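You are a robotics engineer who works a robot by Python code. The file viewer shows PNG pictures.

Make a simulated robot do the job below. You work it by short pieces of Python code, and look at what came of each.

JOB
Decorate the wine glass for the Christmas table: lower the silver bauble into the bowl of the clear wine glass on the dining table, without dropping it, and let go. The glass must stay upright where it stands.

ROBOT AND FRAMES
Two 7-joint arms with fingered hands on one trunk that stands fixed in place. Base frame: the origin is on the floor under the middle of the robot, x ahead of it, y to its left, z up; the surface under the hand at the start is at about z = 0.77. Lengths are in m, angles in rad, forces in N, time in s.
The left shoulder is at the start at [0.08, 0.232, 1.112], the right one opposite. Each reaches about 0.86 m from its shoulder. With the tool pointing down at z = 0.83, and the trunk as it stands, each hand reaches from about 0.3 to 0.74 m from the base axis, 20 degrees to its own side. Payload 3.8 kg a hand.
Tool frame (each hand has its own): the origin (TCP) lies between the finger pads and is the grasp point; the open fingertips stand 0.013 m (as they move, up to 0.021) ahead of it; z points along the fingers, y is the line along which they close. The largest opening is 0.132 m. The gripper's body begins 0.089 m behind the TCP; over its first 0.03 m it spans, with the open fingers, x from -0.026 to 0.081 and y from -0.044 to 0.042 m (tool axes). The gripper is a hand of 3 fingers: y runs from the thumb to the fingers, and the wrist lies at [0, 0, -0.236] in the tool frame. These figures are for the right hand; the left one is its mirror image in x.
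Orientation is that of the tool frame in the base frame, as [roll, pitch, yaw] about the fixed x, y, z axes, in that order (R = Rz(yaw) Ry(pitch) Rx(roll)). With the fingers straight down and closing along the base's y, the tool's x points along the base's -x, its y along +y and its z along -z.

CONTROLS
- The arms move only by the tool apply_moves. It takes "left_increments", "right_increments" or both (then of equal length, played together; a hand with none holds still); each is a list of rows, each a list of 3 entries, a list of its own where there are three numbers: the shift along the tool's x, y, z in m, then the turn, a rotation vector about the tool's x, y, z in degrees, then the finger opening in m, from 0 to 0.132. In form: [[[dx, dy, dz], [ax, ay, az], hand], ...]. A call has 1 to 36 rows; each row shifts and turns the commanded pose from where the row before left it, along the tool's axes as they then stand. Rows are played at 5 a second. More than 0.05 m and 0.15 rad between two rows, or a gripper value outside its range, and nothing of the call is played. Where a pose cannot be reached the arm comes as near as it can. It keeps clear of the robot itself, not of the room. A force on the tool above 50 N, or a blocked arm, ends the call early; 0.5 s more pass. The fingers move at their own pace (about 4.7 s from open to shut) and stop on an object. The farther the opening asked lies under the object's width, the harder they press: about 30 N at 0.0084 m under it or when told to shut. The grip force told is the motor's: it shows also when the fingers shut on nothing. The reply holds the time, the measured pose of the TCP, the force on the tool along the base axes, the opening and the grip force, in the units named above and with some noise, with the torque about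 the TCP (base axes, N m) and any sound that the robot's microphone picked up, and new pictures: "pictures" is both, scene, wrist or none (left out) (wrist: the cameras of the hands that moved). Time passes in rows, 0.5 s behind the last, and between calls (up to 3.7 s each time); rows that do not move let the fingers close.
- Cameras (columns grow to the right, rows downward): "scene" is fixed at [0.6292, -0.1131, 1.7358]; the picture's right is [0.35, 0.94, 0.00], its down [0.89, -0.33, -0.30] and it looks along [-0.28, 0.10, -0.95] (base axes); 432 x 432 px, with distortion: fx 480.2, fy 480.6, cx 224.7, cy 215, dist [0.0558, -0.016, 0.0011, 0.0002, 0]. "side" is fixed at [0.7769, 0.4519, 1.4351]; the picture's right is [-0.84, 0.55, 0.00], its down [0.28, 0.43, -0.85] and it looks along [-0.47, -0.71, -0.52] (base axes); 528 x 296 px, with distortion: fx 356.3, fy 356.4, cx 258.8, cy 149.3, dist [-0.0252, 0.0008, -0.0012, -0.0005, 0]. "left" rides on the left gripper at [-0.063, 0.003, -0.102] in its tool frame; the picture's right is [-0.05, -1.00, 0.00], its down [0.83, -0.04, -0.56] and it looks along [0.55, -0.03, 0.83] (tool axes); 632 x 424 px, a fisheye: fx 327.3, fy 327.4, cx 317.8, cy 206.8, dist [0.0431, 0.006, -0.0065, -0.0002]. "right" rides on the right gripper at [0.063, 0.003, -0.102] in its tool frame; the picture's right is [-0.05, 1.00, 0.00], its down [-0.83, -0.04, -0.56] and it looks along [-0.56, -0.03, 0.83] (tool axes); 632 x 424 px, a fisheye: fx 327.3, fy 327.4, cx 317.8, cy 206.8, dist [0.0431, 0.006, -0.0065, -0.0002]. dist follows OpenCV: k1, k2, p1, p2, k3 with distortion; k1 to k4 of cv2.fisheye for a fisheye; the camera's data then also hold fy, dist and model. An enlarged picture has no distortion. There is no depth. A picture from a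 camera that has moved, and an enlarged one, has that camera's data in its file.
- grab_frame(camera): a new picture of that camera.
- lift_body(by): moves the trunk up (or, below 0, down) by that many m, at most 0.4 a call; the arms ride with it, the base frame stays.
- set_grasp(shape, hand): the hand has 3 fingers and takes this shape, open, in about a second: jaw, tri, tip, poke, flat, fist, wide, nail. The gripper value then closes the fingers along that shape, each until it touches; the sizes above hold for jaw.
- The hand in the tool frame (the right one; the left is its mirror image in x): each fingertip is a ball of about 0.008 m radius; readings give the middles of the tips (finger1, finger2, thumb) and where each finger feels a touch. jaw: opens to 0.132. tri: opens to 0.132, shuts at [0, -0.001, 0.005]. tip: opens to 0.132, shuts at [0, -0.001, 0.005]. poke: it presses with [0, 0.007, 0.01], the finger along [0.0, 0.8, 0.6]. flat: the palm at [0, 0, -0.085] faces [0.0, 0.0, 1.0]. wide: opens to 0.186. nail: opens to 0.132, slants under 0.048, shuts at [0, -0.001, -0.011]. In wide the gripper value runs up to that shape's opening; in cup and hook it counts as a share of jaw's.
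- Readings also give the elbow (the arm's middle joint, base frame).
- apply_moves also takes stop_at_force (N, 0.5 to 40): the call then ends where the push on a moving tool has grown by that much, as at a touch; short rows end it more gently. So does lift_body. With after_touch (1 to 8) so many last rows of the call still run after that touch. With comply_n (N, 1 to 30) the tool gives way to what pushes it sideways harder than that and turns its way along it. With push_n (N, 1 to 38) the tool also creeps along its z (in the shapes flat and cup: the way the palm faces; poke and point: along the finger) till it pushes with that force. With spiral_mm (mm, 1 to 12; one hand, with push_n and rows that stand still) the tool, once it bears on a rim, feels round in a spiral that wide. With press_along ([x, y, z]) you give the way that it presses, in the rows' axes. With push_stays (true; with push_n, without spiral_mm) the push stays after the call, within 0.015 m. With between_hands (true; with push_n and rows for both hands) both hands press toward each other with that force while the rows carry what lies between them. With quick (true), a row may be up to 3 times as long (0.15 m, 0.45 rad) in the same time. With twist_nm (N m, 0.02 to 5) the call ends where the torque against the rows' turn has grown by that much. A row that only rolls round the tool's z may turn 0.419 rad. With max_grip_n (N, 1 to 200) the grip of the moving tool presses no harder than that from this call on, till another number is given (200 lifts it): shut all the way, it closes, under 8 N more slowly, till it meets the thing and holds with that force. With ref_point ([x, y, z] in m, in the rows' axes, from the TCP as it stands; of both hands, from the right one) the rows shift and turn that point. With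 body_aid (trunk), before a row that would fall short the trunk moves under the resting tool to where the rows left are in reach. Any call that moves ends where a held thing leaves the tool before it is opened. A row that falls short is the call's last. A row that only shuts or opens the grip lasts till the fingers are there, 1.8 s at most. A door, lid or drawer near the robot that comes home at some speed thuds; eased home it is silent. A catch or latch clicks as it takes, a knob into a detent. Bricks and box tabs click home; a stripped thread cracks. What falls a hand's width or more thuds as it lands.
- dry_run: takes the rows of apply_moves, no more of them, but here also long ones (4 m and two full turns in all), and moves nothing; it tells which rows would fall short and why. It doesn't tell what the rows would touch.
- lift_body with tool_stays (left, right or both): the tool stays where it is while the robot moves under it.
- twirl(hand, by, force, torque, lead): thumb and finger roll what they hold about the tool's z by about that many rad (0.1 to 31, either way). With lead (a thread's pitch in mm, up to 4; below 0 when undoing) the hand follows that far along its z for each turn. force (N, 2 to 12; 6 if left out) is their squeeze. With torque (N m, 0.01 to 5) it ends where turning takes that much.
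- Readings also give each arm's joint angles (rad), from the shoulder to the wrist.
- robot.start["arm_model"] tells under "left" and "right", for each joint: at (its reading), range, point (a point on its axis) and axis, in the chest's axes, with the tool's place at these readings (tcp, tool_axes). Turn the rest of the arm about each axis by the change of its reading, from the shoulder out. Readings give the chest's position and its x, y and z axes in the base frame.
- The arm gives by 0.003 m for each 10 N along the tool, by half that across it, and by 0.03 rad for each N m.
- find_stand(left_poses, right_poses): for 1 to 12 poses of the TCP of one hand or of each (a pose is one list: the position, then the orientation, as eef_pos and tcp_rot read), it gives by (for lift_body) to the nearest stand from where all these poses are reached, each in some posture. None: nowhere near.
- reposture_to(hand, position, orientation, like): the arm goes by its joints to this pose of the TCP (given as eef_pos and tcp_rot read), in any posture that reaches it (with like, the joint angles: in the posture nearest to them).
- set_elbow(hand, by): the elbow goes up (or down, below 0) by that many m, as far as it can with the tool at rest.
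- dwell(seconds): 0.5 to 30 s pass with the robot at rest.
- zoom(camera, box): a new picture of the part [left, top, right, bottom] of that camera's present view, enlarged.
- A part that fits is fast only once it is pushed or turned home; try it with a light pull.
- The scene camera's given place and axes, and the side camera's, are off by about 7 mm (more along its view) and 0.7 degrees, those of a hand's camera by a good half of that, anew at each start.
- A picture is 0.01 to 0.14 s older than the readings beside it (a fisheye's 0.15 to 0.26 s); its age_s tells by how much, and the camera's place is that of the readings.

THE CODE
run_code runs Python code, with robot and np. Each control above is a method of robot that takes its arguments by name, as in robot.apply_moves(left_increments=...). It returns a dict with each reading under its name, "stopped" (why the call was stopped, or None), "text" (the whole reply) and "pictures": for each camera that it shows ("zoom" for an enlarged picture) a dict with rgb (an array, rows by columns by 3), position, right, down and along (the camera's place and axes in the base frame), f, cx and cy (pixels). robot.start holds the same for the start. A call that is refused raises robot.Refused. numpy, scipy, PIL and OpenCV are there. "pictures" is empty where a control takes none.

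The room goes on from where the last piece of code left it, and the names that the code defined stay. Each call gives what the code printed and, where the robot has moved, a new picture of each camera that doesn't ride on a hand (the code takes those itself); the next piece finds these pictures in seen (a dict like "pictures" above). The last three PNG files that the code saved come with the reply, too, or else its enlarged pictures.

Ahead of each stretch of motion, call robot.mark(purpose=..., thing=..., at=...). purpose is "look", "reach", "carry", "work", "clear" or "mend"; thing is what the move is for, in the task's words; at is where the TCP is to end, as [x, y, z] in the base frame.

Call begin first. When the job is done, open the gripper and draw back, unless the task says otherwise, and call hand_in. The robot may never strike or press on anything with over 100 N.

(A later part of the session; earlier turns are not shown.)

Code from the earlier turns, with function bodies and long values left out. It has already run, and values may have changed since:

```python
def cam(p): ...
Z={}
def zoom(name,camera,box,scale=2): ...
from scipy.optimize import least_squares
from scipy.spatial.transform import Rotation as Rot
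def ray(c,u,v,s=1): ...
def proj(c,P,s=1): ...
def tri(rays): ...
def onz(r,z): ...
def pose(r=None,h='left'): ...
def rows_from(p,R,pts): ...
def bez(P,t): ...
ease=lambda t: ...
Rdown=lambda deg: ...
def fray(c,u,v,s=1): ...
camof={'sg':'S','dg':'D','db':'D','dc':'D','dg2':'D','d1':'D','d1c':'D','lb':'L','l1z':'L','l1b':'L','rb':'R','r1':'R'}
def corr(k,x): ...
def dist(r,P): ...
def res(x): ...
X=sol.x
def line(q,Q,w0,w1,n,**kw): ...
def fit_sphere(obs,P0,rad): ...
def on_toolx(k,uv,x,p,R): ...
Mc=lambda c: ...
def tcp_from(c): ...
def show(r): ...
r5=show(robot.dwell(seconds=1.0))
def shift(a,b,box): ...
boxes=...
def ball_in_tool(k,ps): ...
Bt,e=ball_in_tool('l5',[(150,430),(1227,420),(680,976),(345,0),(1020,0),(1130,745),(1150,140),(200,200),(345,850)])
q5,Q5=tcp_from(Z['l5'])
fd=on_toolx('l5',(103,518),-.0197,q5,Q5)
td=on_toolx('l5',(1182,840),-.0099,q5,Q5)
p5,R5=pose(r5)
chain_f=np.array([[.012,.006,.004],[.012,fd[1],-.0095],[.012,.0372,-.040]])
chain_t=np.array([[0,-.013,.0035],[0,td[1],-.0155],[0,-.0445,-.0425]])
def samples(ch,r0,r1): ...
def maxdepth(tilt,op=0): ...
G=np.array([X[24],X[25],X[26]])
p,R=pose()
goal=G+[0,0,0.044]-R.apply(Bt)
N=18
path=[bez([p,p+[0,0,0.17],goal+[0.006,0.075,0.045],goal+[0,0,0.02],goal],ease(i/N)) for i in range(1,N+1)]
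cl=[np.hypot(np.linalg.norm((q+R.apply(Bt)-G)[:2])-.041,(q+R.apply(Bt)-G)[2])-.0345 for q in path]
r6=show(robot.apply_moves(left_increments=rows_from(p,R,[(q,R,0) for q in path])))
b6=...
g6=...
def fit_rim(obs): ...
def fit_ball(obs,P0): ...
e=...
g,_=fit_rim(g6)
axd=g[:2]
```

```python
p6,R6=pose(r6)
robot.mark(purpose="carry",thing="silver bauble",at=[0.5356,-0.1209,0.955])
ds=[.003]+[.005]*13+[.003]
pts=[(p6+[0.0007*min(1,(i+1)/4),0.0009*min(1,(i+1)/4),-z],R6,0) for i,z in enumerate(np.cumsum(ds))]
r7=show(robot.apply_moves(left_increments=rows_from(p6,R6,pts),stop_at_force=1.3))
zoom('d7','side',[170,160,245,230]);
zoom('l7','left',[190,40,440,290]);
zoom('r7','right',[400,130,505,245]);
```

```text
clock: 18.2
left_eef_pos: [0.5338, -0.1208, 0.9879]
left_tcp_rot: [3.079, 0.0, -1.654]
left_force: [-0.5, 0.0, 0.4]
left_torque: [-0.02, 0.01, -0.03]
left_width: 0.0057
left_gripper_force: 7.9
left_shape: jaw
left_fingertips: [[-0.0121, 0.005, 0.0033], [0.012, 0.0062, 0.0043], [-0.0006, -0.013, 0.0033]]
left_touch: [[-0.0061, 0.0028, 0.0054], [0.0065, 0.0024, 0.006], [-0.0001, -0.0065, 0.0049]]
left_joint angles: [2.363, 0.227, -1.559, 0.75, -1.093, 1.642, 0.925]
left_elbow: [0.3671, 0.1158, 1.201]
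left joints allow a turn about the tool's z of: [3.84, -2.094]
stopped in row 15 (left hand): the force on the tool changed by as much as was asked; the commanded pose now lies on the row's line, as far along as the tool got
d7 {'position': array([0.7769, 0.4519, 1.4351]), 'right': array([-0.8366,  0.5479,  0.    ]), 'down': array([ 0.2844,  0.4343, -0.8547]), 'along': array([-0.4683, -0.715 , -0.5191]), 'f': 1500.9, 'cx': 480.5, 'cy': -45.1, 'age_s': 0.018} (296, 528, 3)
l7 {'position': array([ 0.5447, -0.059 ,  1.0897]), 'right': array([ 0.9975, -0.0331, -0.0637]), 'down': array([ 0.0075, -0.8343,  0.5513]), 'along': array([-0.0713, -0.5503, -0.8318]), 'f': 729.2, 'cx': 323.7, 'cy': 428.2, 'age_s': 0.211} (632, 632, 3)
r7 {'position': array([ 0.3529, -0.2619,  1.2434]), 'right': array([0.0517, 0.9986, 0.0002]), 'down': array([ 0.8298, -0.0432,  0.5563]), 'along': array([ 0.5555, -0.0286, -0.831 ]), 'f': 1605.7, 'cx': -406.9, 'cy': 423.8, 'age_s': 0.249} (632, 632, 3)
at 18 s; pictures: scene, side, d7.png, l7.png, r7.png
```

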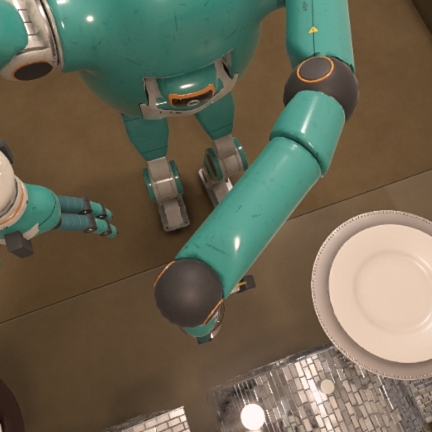

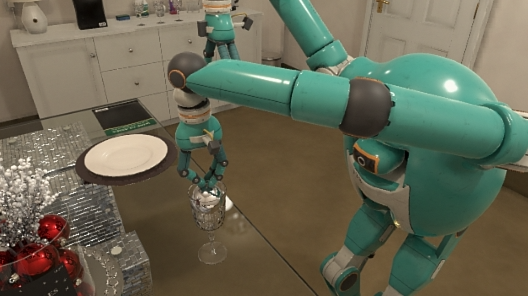

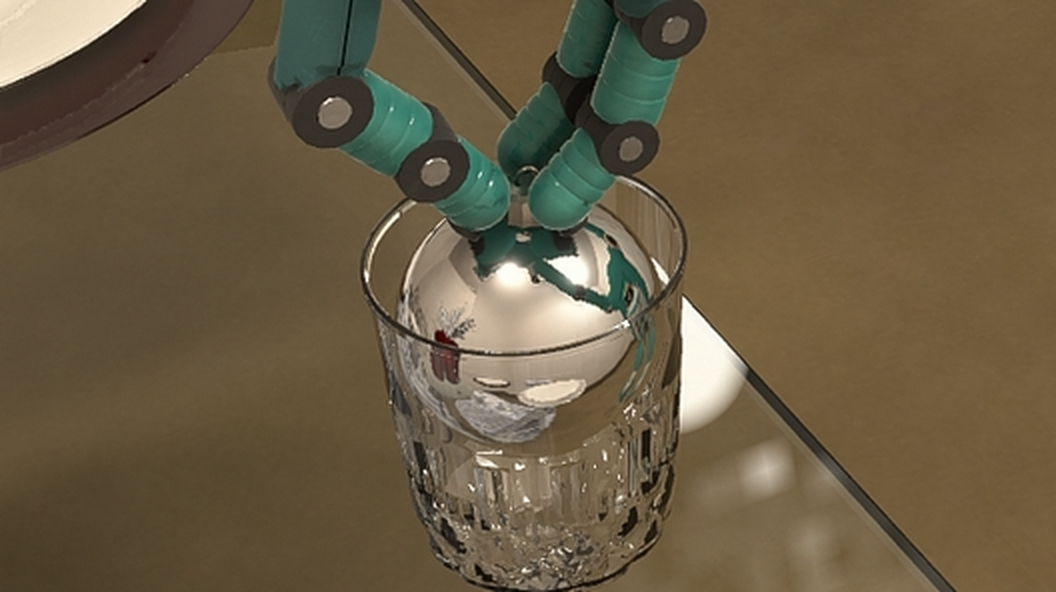

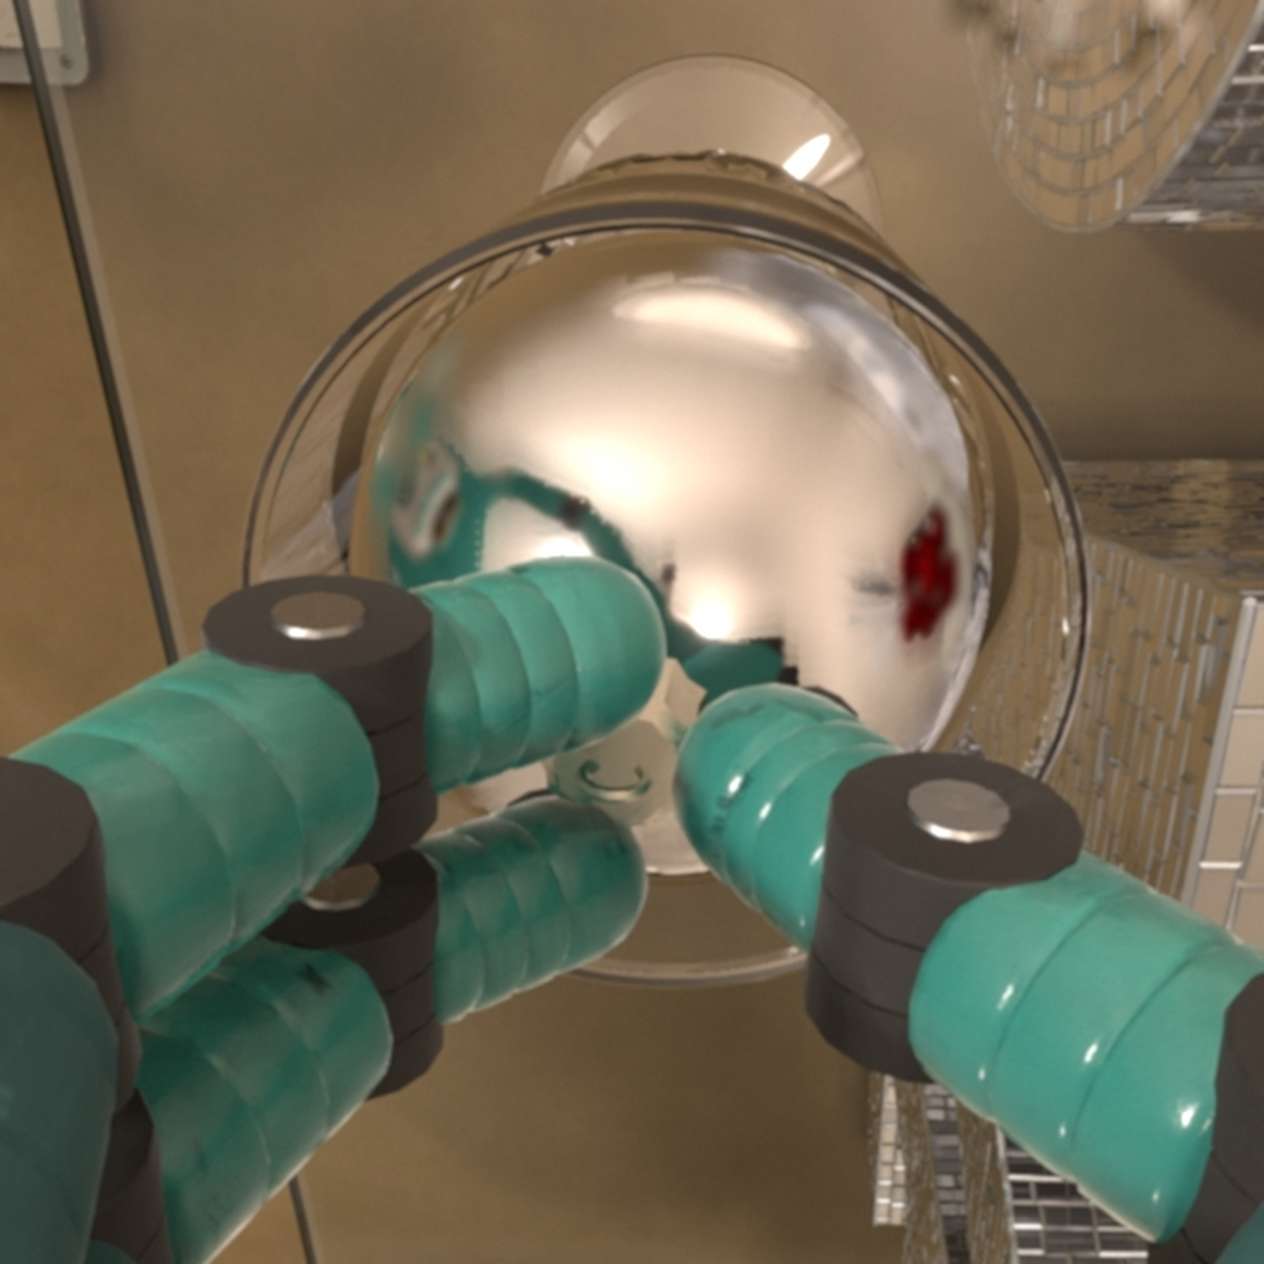

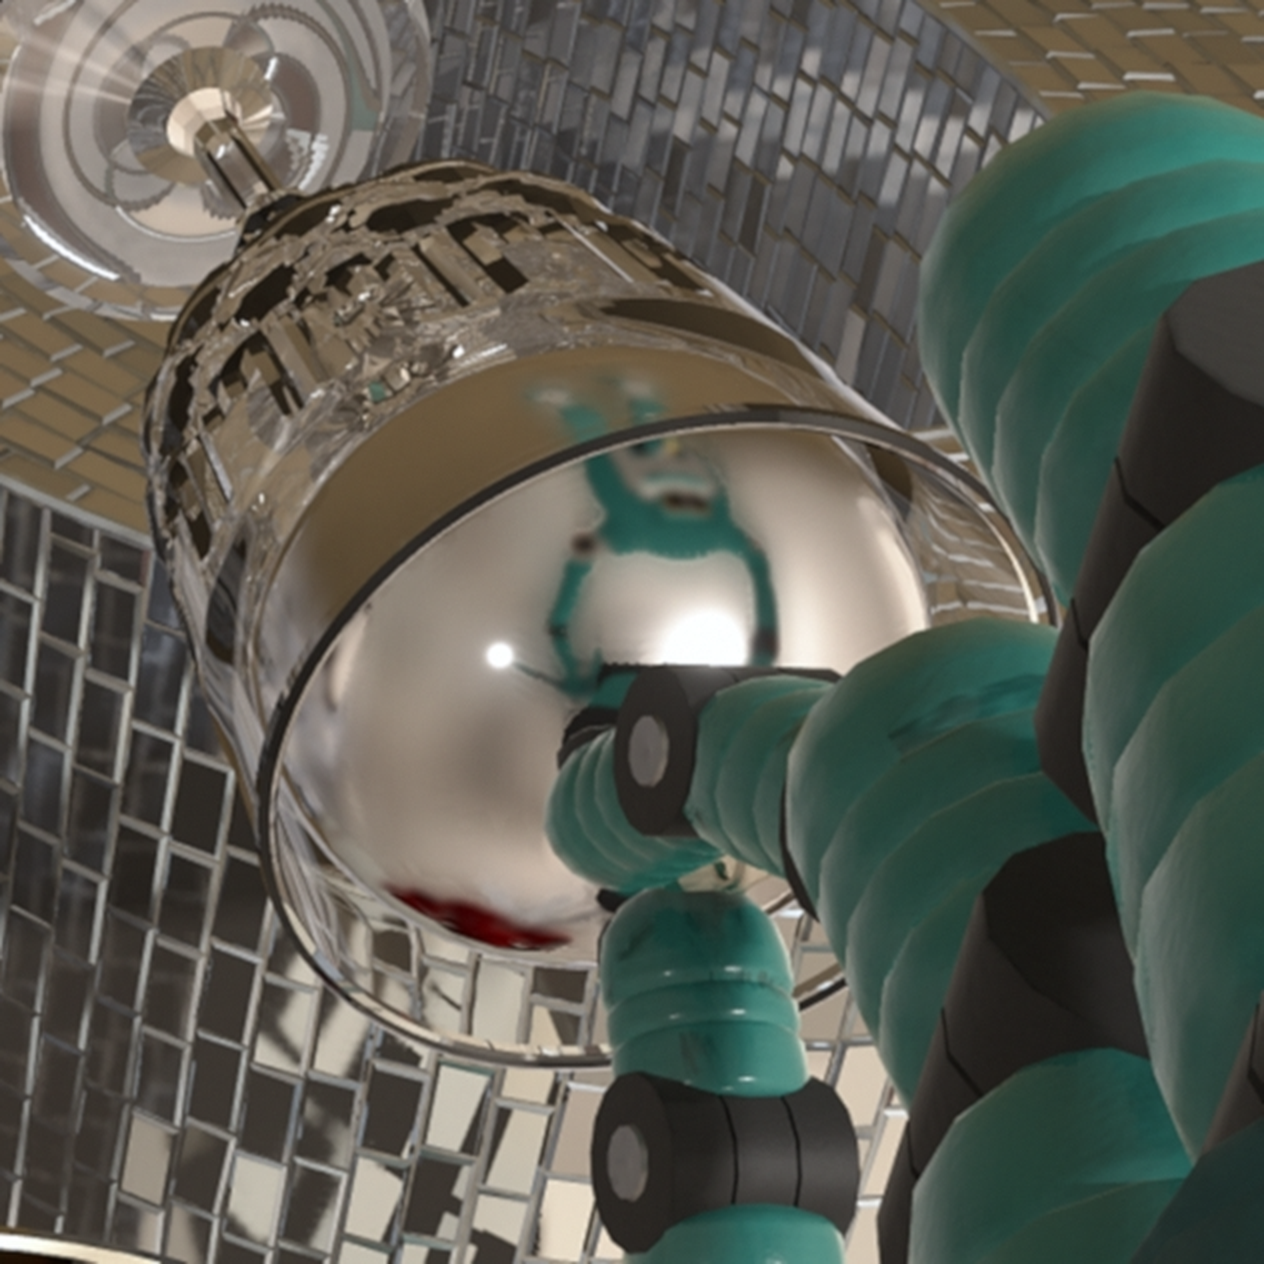

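```python
camof.update(l7='L',d7='D',r7='R')
def quiet(name,camera,box): Z[name]=robot.zoom(camera=camera, box=box)['pictures']['zoom']
def check():
    quiet('lc','left',[235,90,395,250]); quiet('dgc','side',[175,172,240,238]); quiet('rc','right',[400,130,500,235]); quiet('dbc','side',[190,230,255,296])
    for k in('loop','thumb','finger'): print(k,shift('l5','lc',boxes[k]))
    print('rim side',shift('dg','dgc',(336,160,362,220)),'stem',shift('dg','dgc',(515,520,600,590)),'foot',shift('db','dbc',(300,150,400,310)))
    print('rim right',shift('r1','rc',(250,980,380,1110)),'foot',shift('r1','rc',(140,80,290,220)))
check()
b7=[('l7',[(347,570),(992,570),(680,880),(440,352),(905,338),(930,750),(370,455),(965,445),(465,808),(560,265)]),
    ('d7',[(396,320),(425,238),(445,220),(625,228),(655,275),(665,320)]),
    ('r7',[(931,620),(900,515),(855,452),(620,345),(400,408),(290,560),(420,920),(560,960)])]
g7={'l7':[(660,201),(1091,600),(243,570),(370,312),(960,316),(280,425),(1050,435),(500,230),(830,233),(1045,780),(680,988),(580,976)],
 'd7':[(360,270),(688,240),(500,357),(415,338),(635,322),(395,207),(650,185)],
 'r7':[(256,800),(770,404),(440,516),(310,660),(960,464),(1055,610),(340,997),(560,1068)]}
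for ks in (('l7','d7','r7'),('d7','r7'),('l7','r7'),('l7','d7')):
    b,e=fit_ball([o for o in b7 if o[0] in ks],G+[0,0,-.02]); g,e2=fit_rim({k:g7[k] for k in ks}); print(ks,b,g,(b-g)[:3],round(e,2),round(e2,2))
def mono(k,bp,gp):
    B,e=fit_sphere([(k,bp)],G+[0,0,-.03],.0343)
    s=least_squares(lambda x:[(np.linalg.norm(onz(ray(corr(k,X),*p,2),x[2])[:2]-x[:2])-.0411)*1000 for p in gp],G,x_scale=.001)
    print('mono',B-s.x,e,np.abs(s.fun).max())
mono('l7',b7[0][1],g7['l7'])
```

```text
loop [-6.1642  2.9658]
thumb [-3.5215  1.6287]
finger [-1.7652 -0.2814]
rim side [ 4.4612 -0.8824] stem [ 3.5043 -0.3742] foot [ 3.137  -0.5444]
rim right [ 2.5774 -4.0151] foot [ 2.5273 -3.0926]
('l7', 'd7', 'r7') [ 0.5365 -0.1196  0.9437  0.0339] [ 0.5365 -0.1198  0.9648  0.041 ] [-0.0001  0.0001 -0.0211] 1.55 1.41
('d7', 'r7') [ 0.5366 -0.1186  0.9427  0.034 ] [ 0.5362 -0.1192  0.9646  0.0409] [ 0.0004  0.0006 -0.0218] 0.73 0.47
('l7', 'r7') [ 0.5364 -0.1199  0.9444  0.034 ] [ 0.5366 -0.12    0.9654  0.0411] [-0.0001  0.0001 -0.021 ] 1.45 0.99
('l7', 'd7') [ 0.5363 -0.1216  0.9404  0.0347] [ 0.5365 -0.1204  0.9642  0.0413] [-0.0001 -0.0013 -0.0239] 1.48 1.59
mono [-0.0001 -0.0008 -0.0222] 0.7878719104702157 0.2321340887341955
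at 18 s; pictures: 052_zoom.png, 053_zoom.png, 054_zoom.png
```

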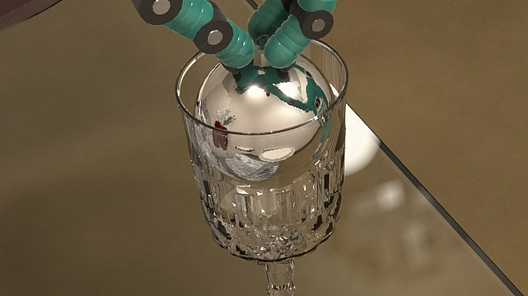

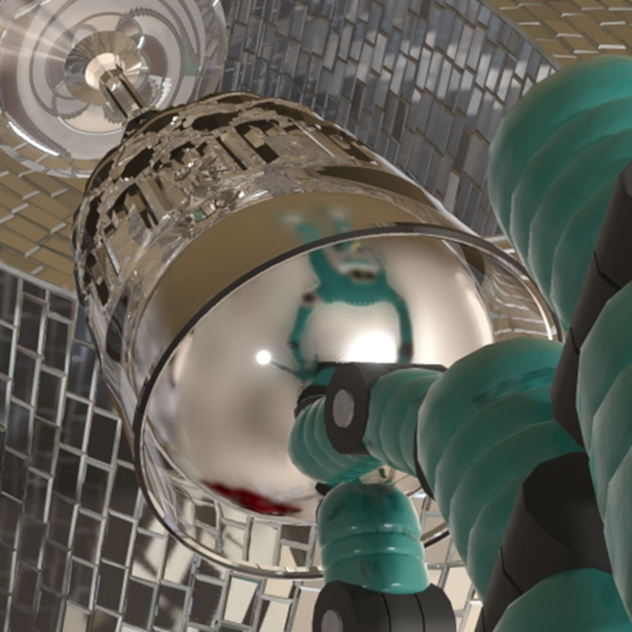

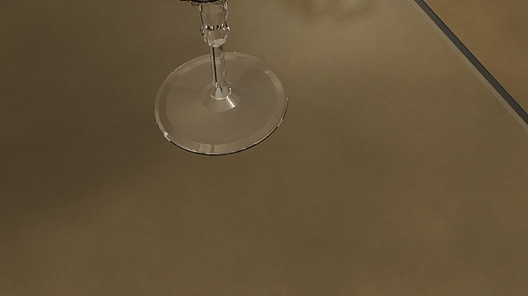

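```python
p7,R7=pose(r7)
robot.mark(purpose="carry",thing="silver bauble",at=[0.534,-0.121,0.965])
pts=[(p7+[0.0003*min(1,(i+1)/4),0,-0.001*(i+1)],R7,0) for i in range(24)]
rows=rows_from(p7,R7,pts)+[[[0,0,0],[0,0,0],0.0]]*3
r8=show(robot.apply_moves(left_increments=rows,stop_at_force=1.8,after_touch=3))
check()
zoom('d8','side',[170,160,245,230]);
zoom('l8','left',[190,40,440,290]);
```

```text
clock: 20.0
left_eef_pos: [0.534, -0.1194, 0.9876]
left_tcp_rot: [3.079, 0.0, -1.654]
left_force: [-0.2, 0.1, 0.2]
left_mean force: [0.41, -0.07, 0.64]
left_torque: [0.02, 0.03, 0.0]
left_width: 0.0057
left_gripper_force: 8.1
left_shape: jaw
left_fingertips: [[-0.0121, 0.005, 0.0033], [0.012, 0.0062, 0.0043], [-0.0006, -0.013, 0.0033]]
left_touch: [[-0.0061, 0.0037, 0.0066], [0.0059, 0.003, 0.0059], [-0.0004, -0.0067, 0.0049]]
left_joint angles: [2.363, 0.232, -1.559, 0.759, -1.093, 1.641, 0.93]
left_elbow: [0.3675, 0.1152, 1.2023]
left joints allow a turn about the tool's z of: [3.84, -2.094]
a touch in row 3; it went on from row 25
loop [-5.0328  1.212 ]
thumb [-3.0972  1.5723]
finger [-1.7493 -0.2544]
rim side [ 7.8686 -2.5641] stem [ 5.5295 -1.0331] foot [ 4.314  -1.1815]
rim right [ 0.4996 -0.8137] foot [ 4.6499 -8.2785]
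d8 {'position': array([0.7769, 0.4519, 1.4351]), 'right': array([-0.8366,  0.5479,  0.    ]), 'down': array([ 0.2844,  0.4343, -0.8547]), 'along': array([-0.4683, -0.715 , -0.5191]), 'f': 1500.9, 'cx': 480.5, 'cy': -45.1, 'age_s': 0.05} (296, 528, 3)
l8 {'position': array([ 0.5424, -0.0577,  1.0896]), 'right': array([ 0.9975, -0.0331, -0.063 ]), 'down': array([ 0.0071, -0.8342,  0.5514]), 'along': array([-0.0708, -0.5504, -0.8319]), 'f': 729.2, 'cx': 323.7, 'cy': 428.2, 'age_s': 0.209} (632, 632, 3)
at 20 s; pictures: scene, side, d8.png, l8.png
```

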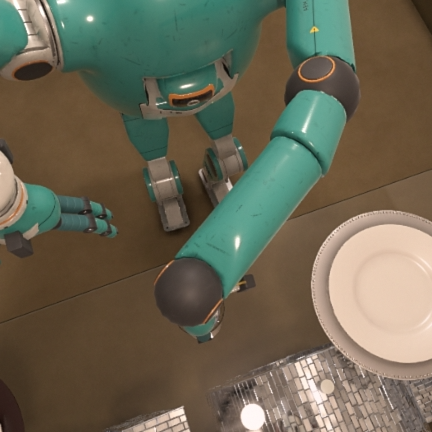

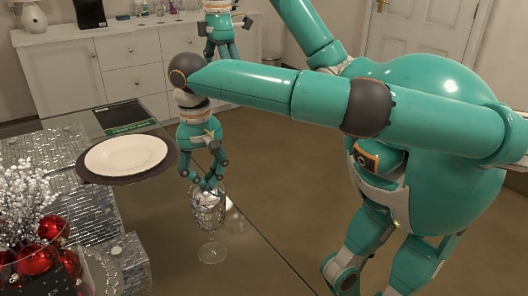

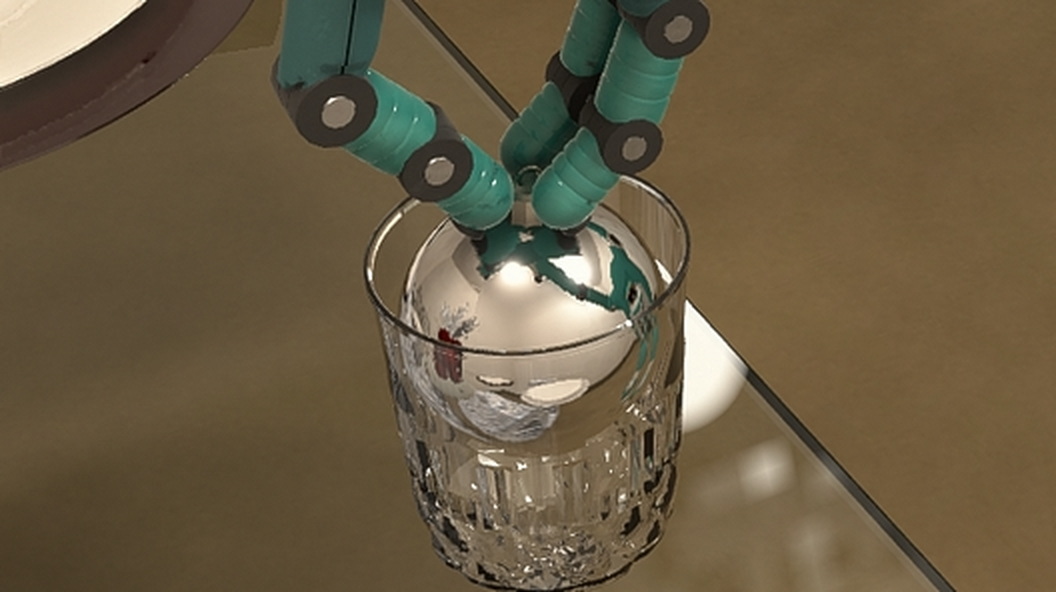

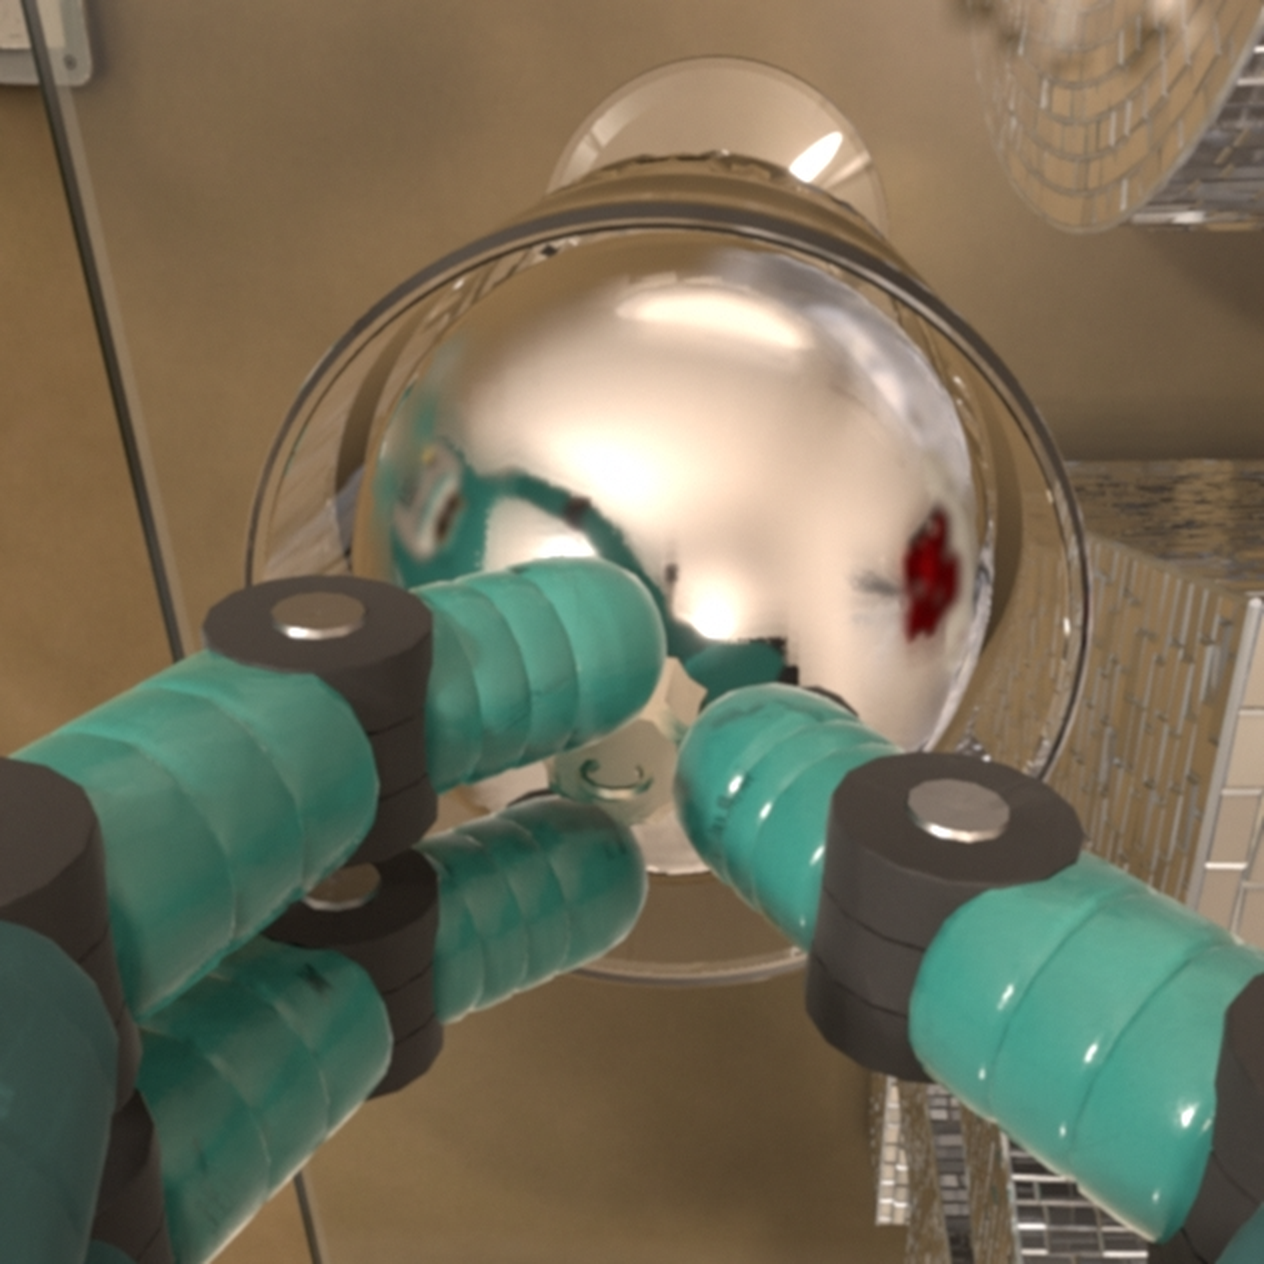

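```python
p8,R8=pose(r8)
robot.mark(purpose="carry",thing="silver bauble",at=[0.5355,-0.12,0.985])
pts=[(p8+[0.0016*min(1,(i+1)/2),-0.0004*min(1,(i+1)/2),-0.0008*max(0,i-1)],R8,0) for i in range(28)]
rows=rows_from(p8,R8,pts)+[[[0,0,0],[0,0,0],0.0]]*3
r9=show(robot.apply_moves(left_increments=rows,stop_at_force=2.2,after_touch=3))
check()
zoom('d9','side',[170,160,245,230]);
zoom('l9','left',[190,40,440,290]);
for a in ('l7','l8'):
    print(a,'rim L',shift(a,'l9',(230,470,290,560)),'rim R',shift(a,'l9',(1020,380,1070,450)),'rim top',shift(a,'l9',(600,195,720,230)),'ball',shift(a,'l9',(890,500,970,650)),shift(a,'l9',(600,260,820,360)))
```

```text
clock: 22.3
left_eef_pos: [0.537, -0.1211, 0.9879]
left_tcp_rot: [3.076, 0.0, -1.656]
left_force: [-0.6, 0.8, 1.0]
left_mean force: [0.05, -0.15, 0.8]
left_torque: [0.0, 0.02, 0.04]
left_width: 0.0057
left_gripper_force: 7.6
left_shape: jaw
left_fingertips: [[-0.0121, 0.005, 0.0033], [0.012, 0.0062, 0.0043], [-0.0006, -0.013, 0.0033]]
left_touch: [[-0.0062, 0.0028, 0.0044], [0.0064, 0.0042, 0.0058], [0.0002, -0.006, 0.0049]]
left_joint angles: [2.363, 0.22, -1.559, 0.733, -1.094, 1.646, 0.916]
left_elbow: [0.368, 0.1121, 1.1989]
left joints allow a turn about the tool's z of: [3.84, -2.094]
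a touch in row 6; it went on from row 29
loop [-5.6055  1.8028]
thumb [-3.3391  1.5392]
finger [-1.7828 -0.3182]
rim side [-0.614   1.1452] stem [ 2.1415 -0.3362] foot [ 3.5362 -0.2501]
rim right [-0.0801  0.2007] foot [ 3.3917 -4.5203]
d9 {'position': array([0.7769, 0.4519, 1.4351]), 'right': array([-0.8366,  0.5479,  0.    ]), 'down': array([ 0.2844,  0.4343, -0.8547]), 'along': array([-0.4683, -0.715 , -0.5191]), 'f': 1500.9, 'cx': 480.5, 'cy': -45.1, 'age_s': 0.047} (296, 528, 3)
l9 {'position': array([ 0.5462, -0.0585,  1.0896]), 'right': array([ 0.9974, -0.0322, -0.0643]), 'down': array([ 0.0086, -0.8338,  0.5519]), 'along': array([-0.0715, -0.5511, -0.8314]), 'f': 729.2, 'cx': 323.7, 'cy': 428.2, 'age_s': 0.207} (632, 632, 3)
l7 rim L [-1.196   1.1806] rim R [3.4955 6.8662] rim top [-0.318  -0.7171] ball [-1.1603 -1.5471] [-2.266  -2.2554]
l8 rim L [-4.1201  3.6925] rim R [-1.6025  0.6407] rim top [-2.6926 -0.4978] ball [-3.7286 -1.4188] [-4.6326 -1.6617]
at 22 s; pictures: scene, side, d9.png, l9.png
```

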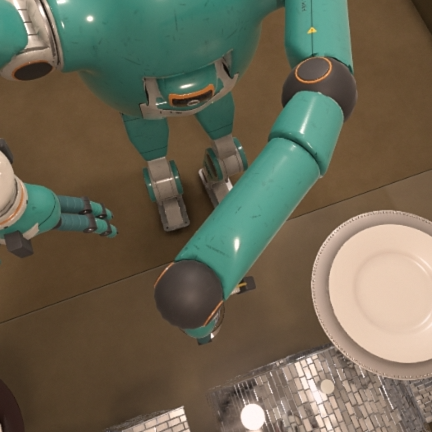

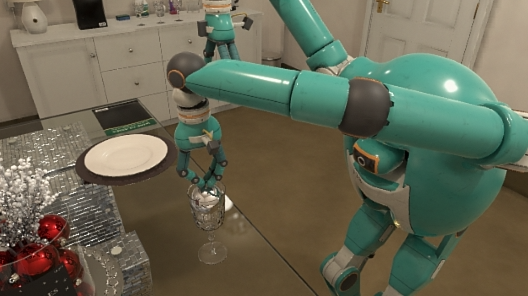

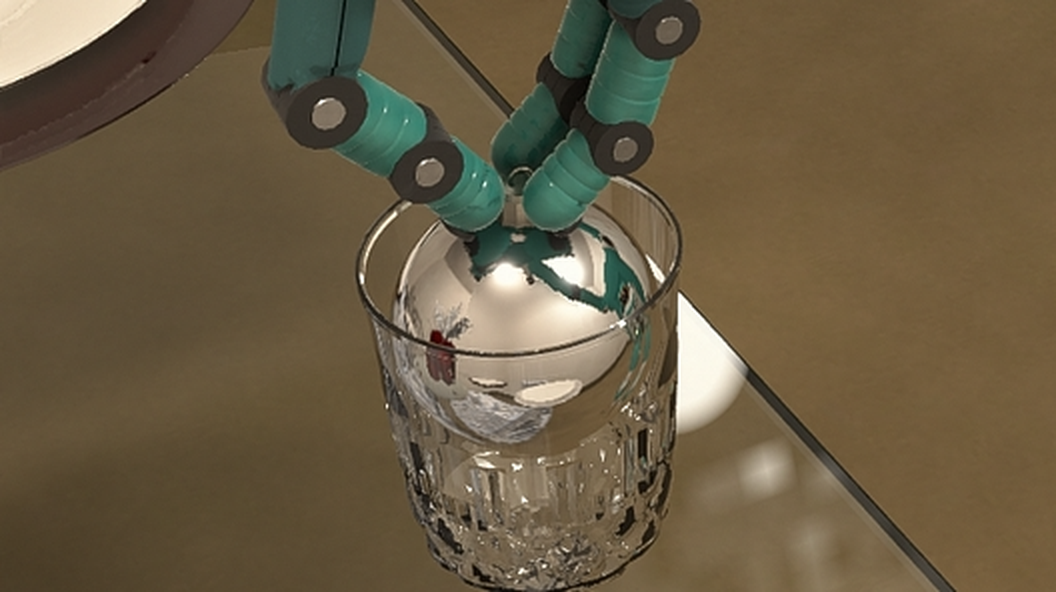

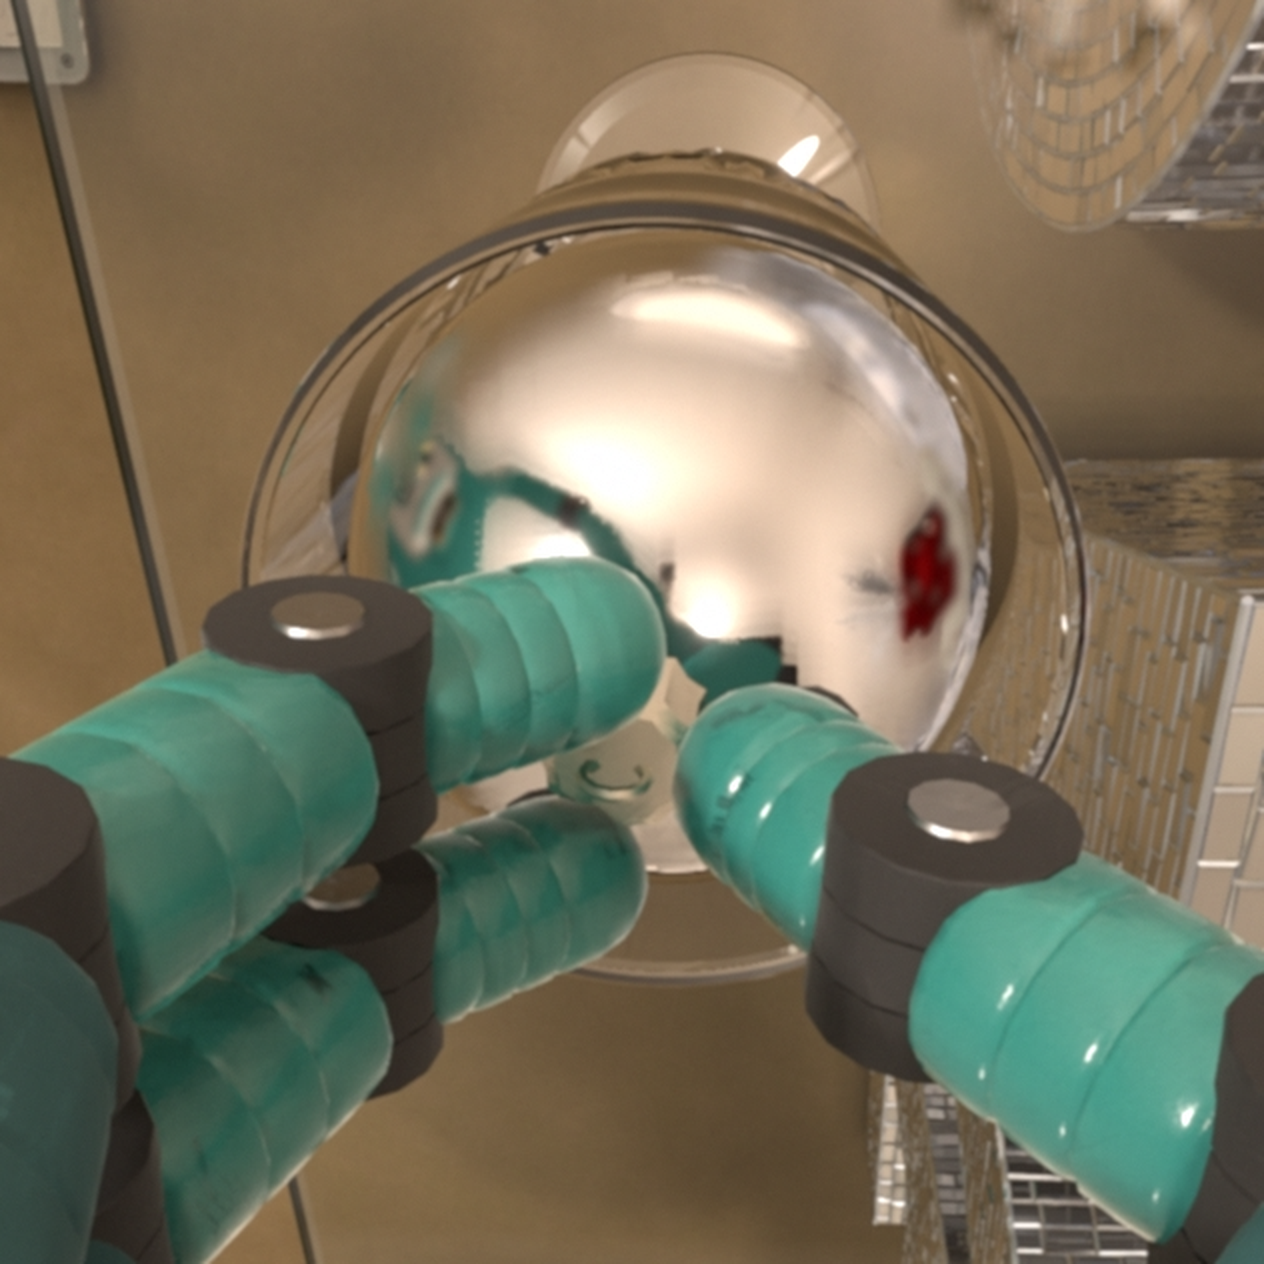

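```python
p9,R9=pose(r9)
end=p9+[-0.04,0.07,0.12]
robot.mark(purpose="clear",thing="silver bauble",at=end.round(3).tolist())
N=11
pts=[(p9,R9,0.012),(p9,R9,0.017)]+[(bez([p9,p9+[0,0,0.06],p9+[0,0,0.10],end],ease(i/N)),R9,min(0.04,0.017+0.005*i)) for i in range(1,N+1)]
rows=rows_from(p9,R9,pts)
d=robot.dry_run(left_increments=rows); print(d['text'])
assert d['text'].startswith('every row')
r10=show(robot.apply_moves(left_increments=rows))
quiet('dgc','side',[175,172,240,238]); quiet('dbc','side',[190,230,255,296])
print('rim side',shift('dg','dgc',(336,160,362,220)),'foot',shift('db','dbc',(300,150,400,310)))
zoom('d10','side',[160,165,260,272]);
zoom('r10','right',[385,105,505,245],1);
zoom('s10','scene',[168,272,278,352],1);
```

```text
every row is in reach
left fingertips at the last pose, as now bent (base frame): [[0.492, -0.039, 1.103], [0.489, -0.063, 1.103], [0.509, -0.052, 1.103]]
clock: 25.9
left_eef_pos: [0.4963, -0.0514, 1.1057]
left_tcp_rot: [3.078, -0.001, -1.657]
left_force: [-0.3, -0.2, 0.5]
left_torque: [-0.03, 0.0, 0.02]
left_width: 0.0403
left_gripper_force: 0.0
left_shape: jaw
left_fingertips: [[-0.0114, 0.028, 0.006], [0.0114, 0.028, 0.0054], [0.0002, -0.0286, 0.0042]]
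left_joint angles: [2.512, 0.525, -1.47, 1.059, -1.011, 1.785, 1.033]
left_elbow: [0.3588, 0.198, 1.2745]
left joints allow a turn about the tool's z of: [4.014, -2.443]
rim side [ 3.9916 -0.8545] foot [ 3.6858 -0.5823]
d10 {'position': array([0.7769, 0.4519, 1.4351]), 'right': array([-0.8366,  0.5479,  0.    ]), 'down': array([ 0.2844,  0.4343, -0.8547]), 'along': array([-0.4683, -0.715 , -0.5191]), 'f': 979.4, 'cx': 398.7, 'cy': -43.2, 'age_s': 0.043} (296, 528, 3)
r10 {'position': array([ 0.353 , -0.2619,  1.2436]), 'right': array([0.0517, 0.9986, 0.0007]), 'down': array([ 0.8297, -0.0434,  0.5565]), 'along': array([ 0.5557, -0.0282, -0.8308]), 'f': 1303.8, 'cx': -245.7, 'cy': 462.9, 'age_s': 0.241} (632, 632, 3)
s10 {'position': array([ 0.6292, -0.1131,  1.7358]), 'right': array([0.3455, 0.9384, 0.    ]), 'down': array([ 0.8944, -0.3293, -0.3025]), 'along': array([-0.2839,  0.1045, -0.9531]), 'f': 1889.1, 'cx': 222.6, 'cy': -163.8, 'age_s': 0.051} (432, 432, 3)
at 26 s; pictures: scene, side, d10.png, r10.png, s10.png
```

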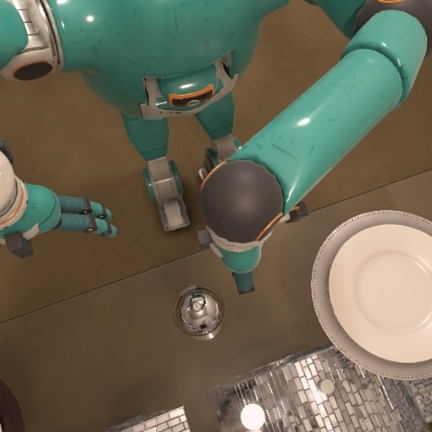

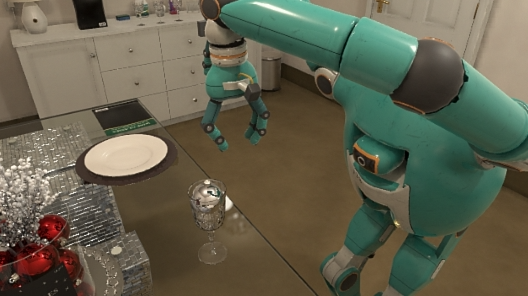

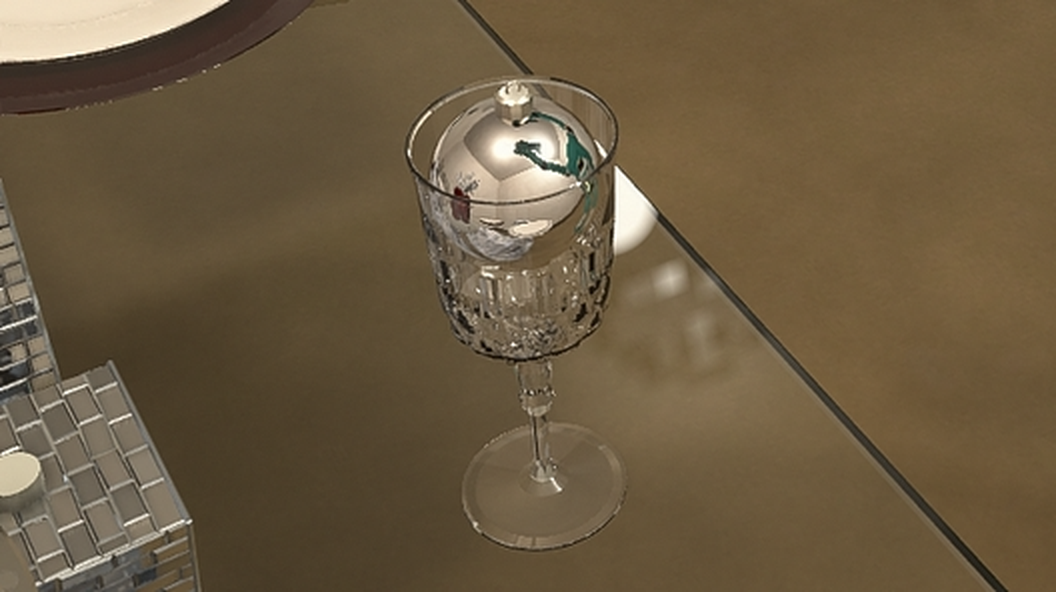

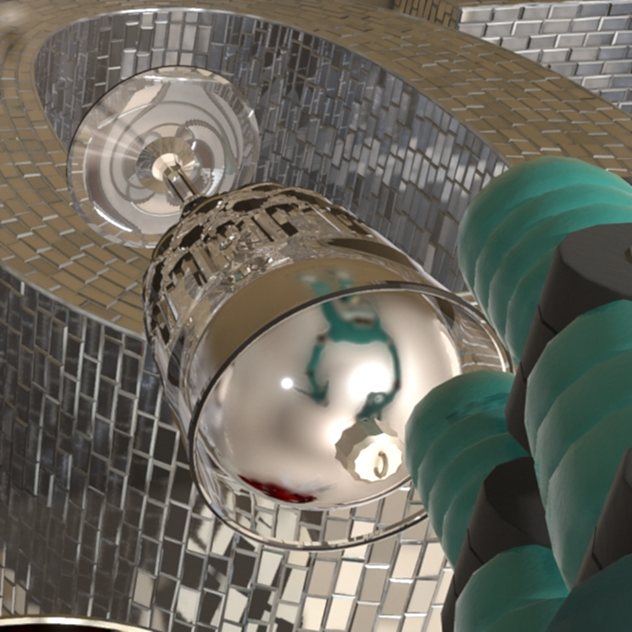

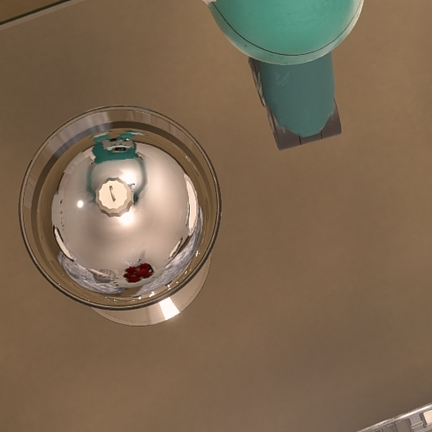

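Request:
hand_in()

```text
Handed in.
```

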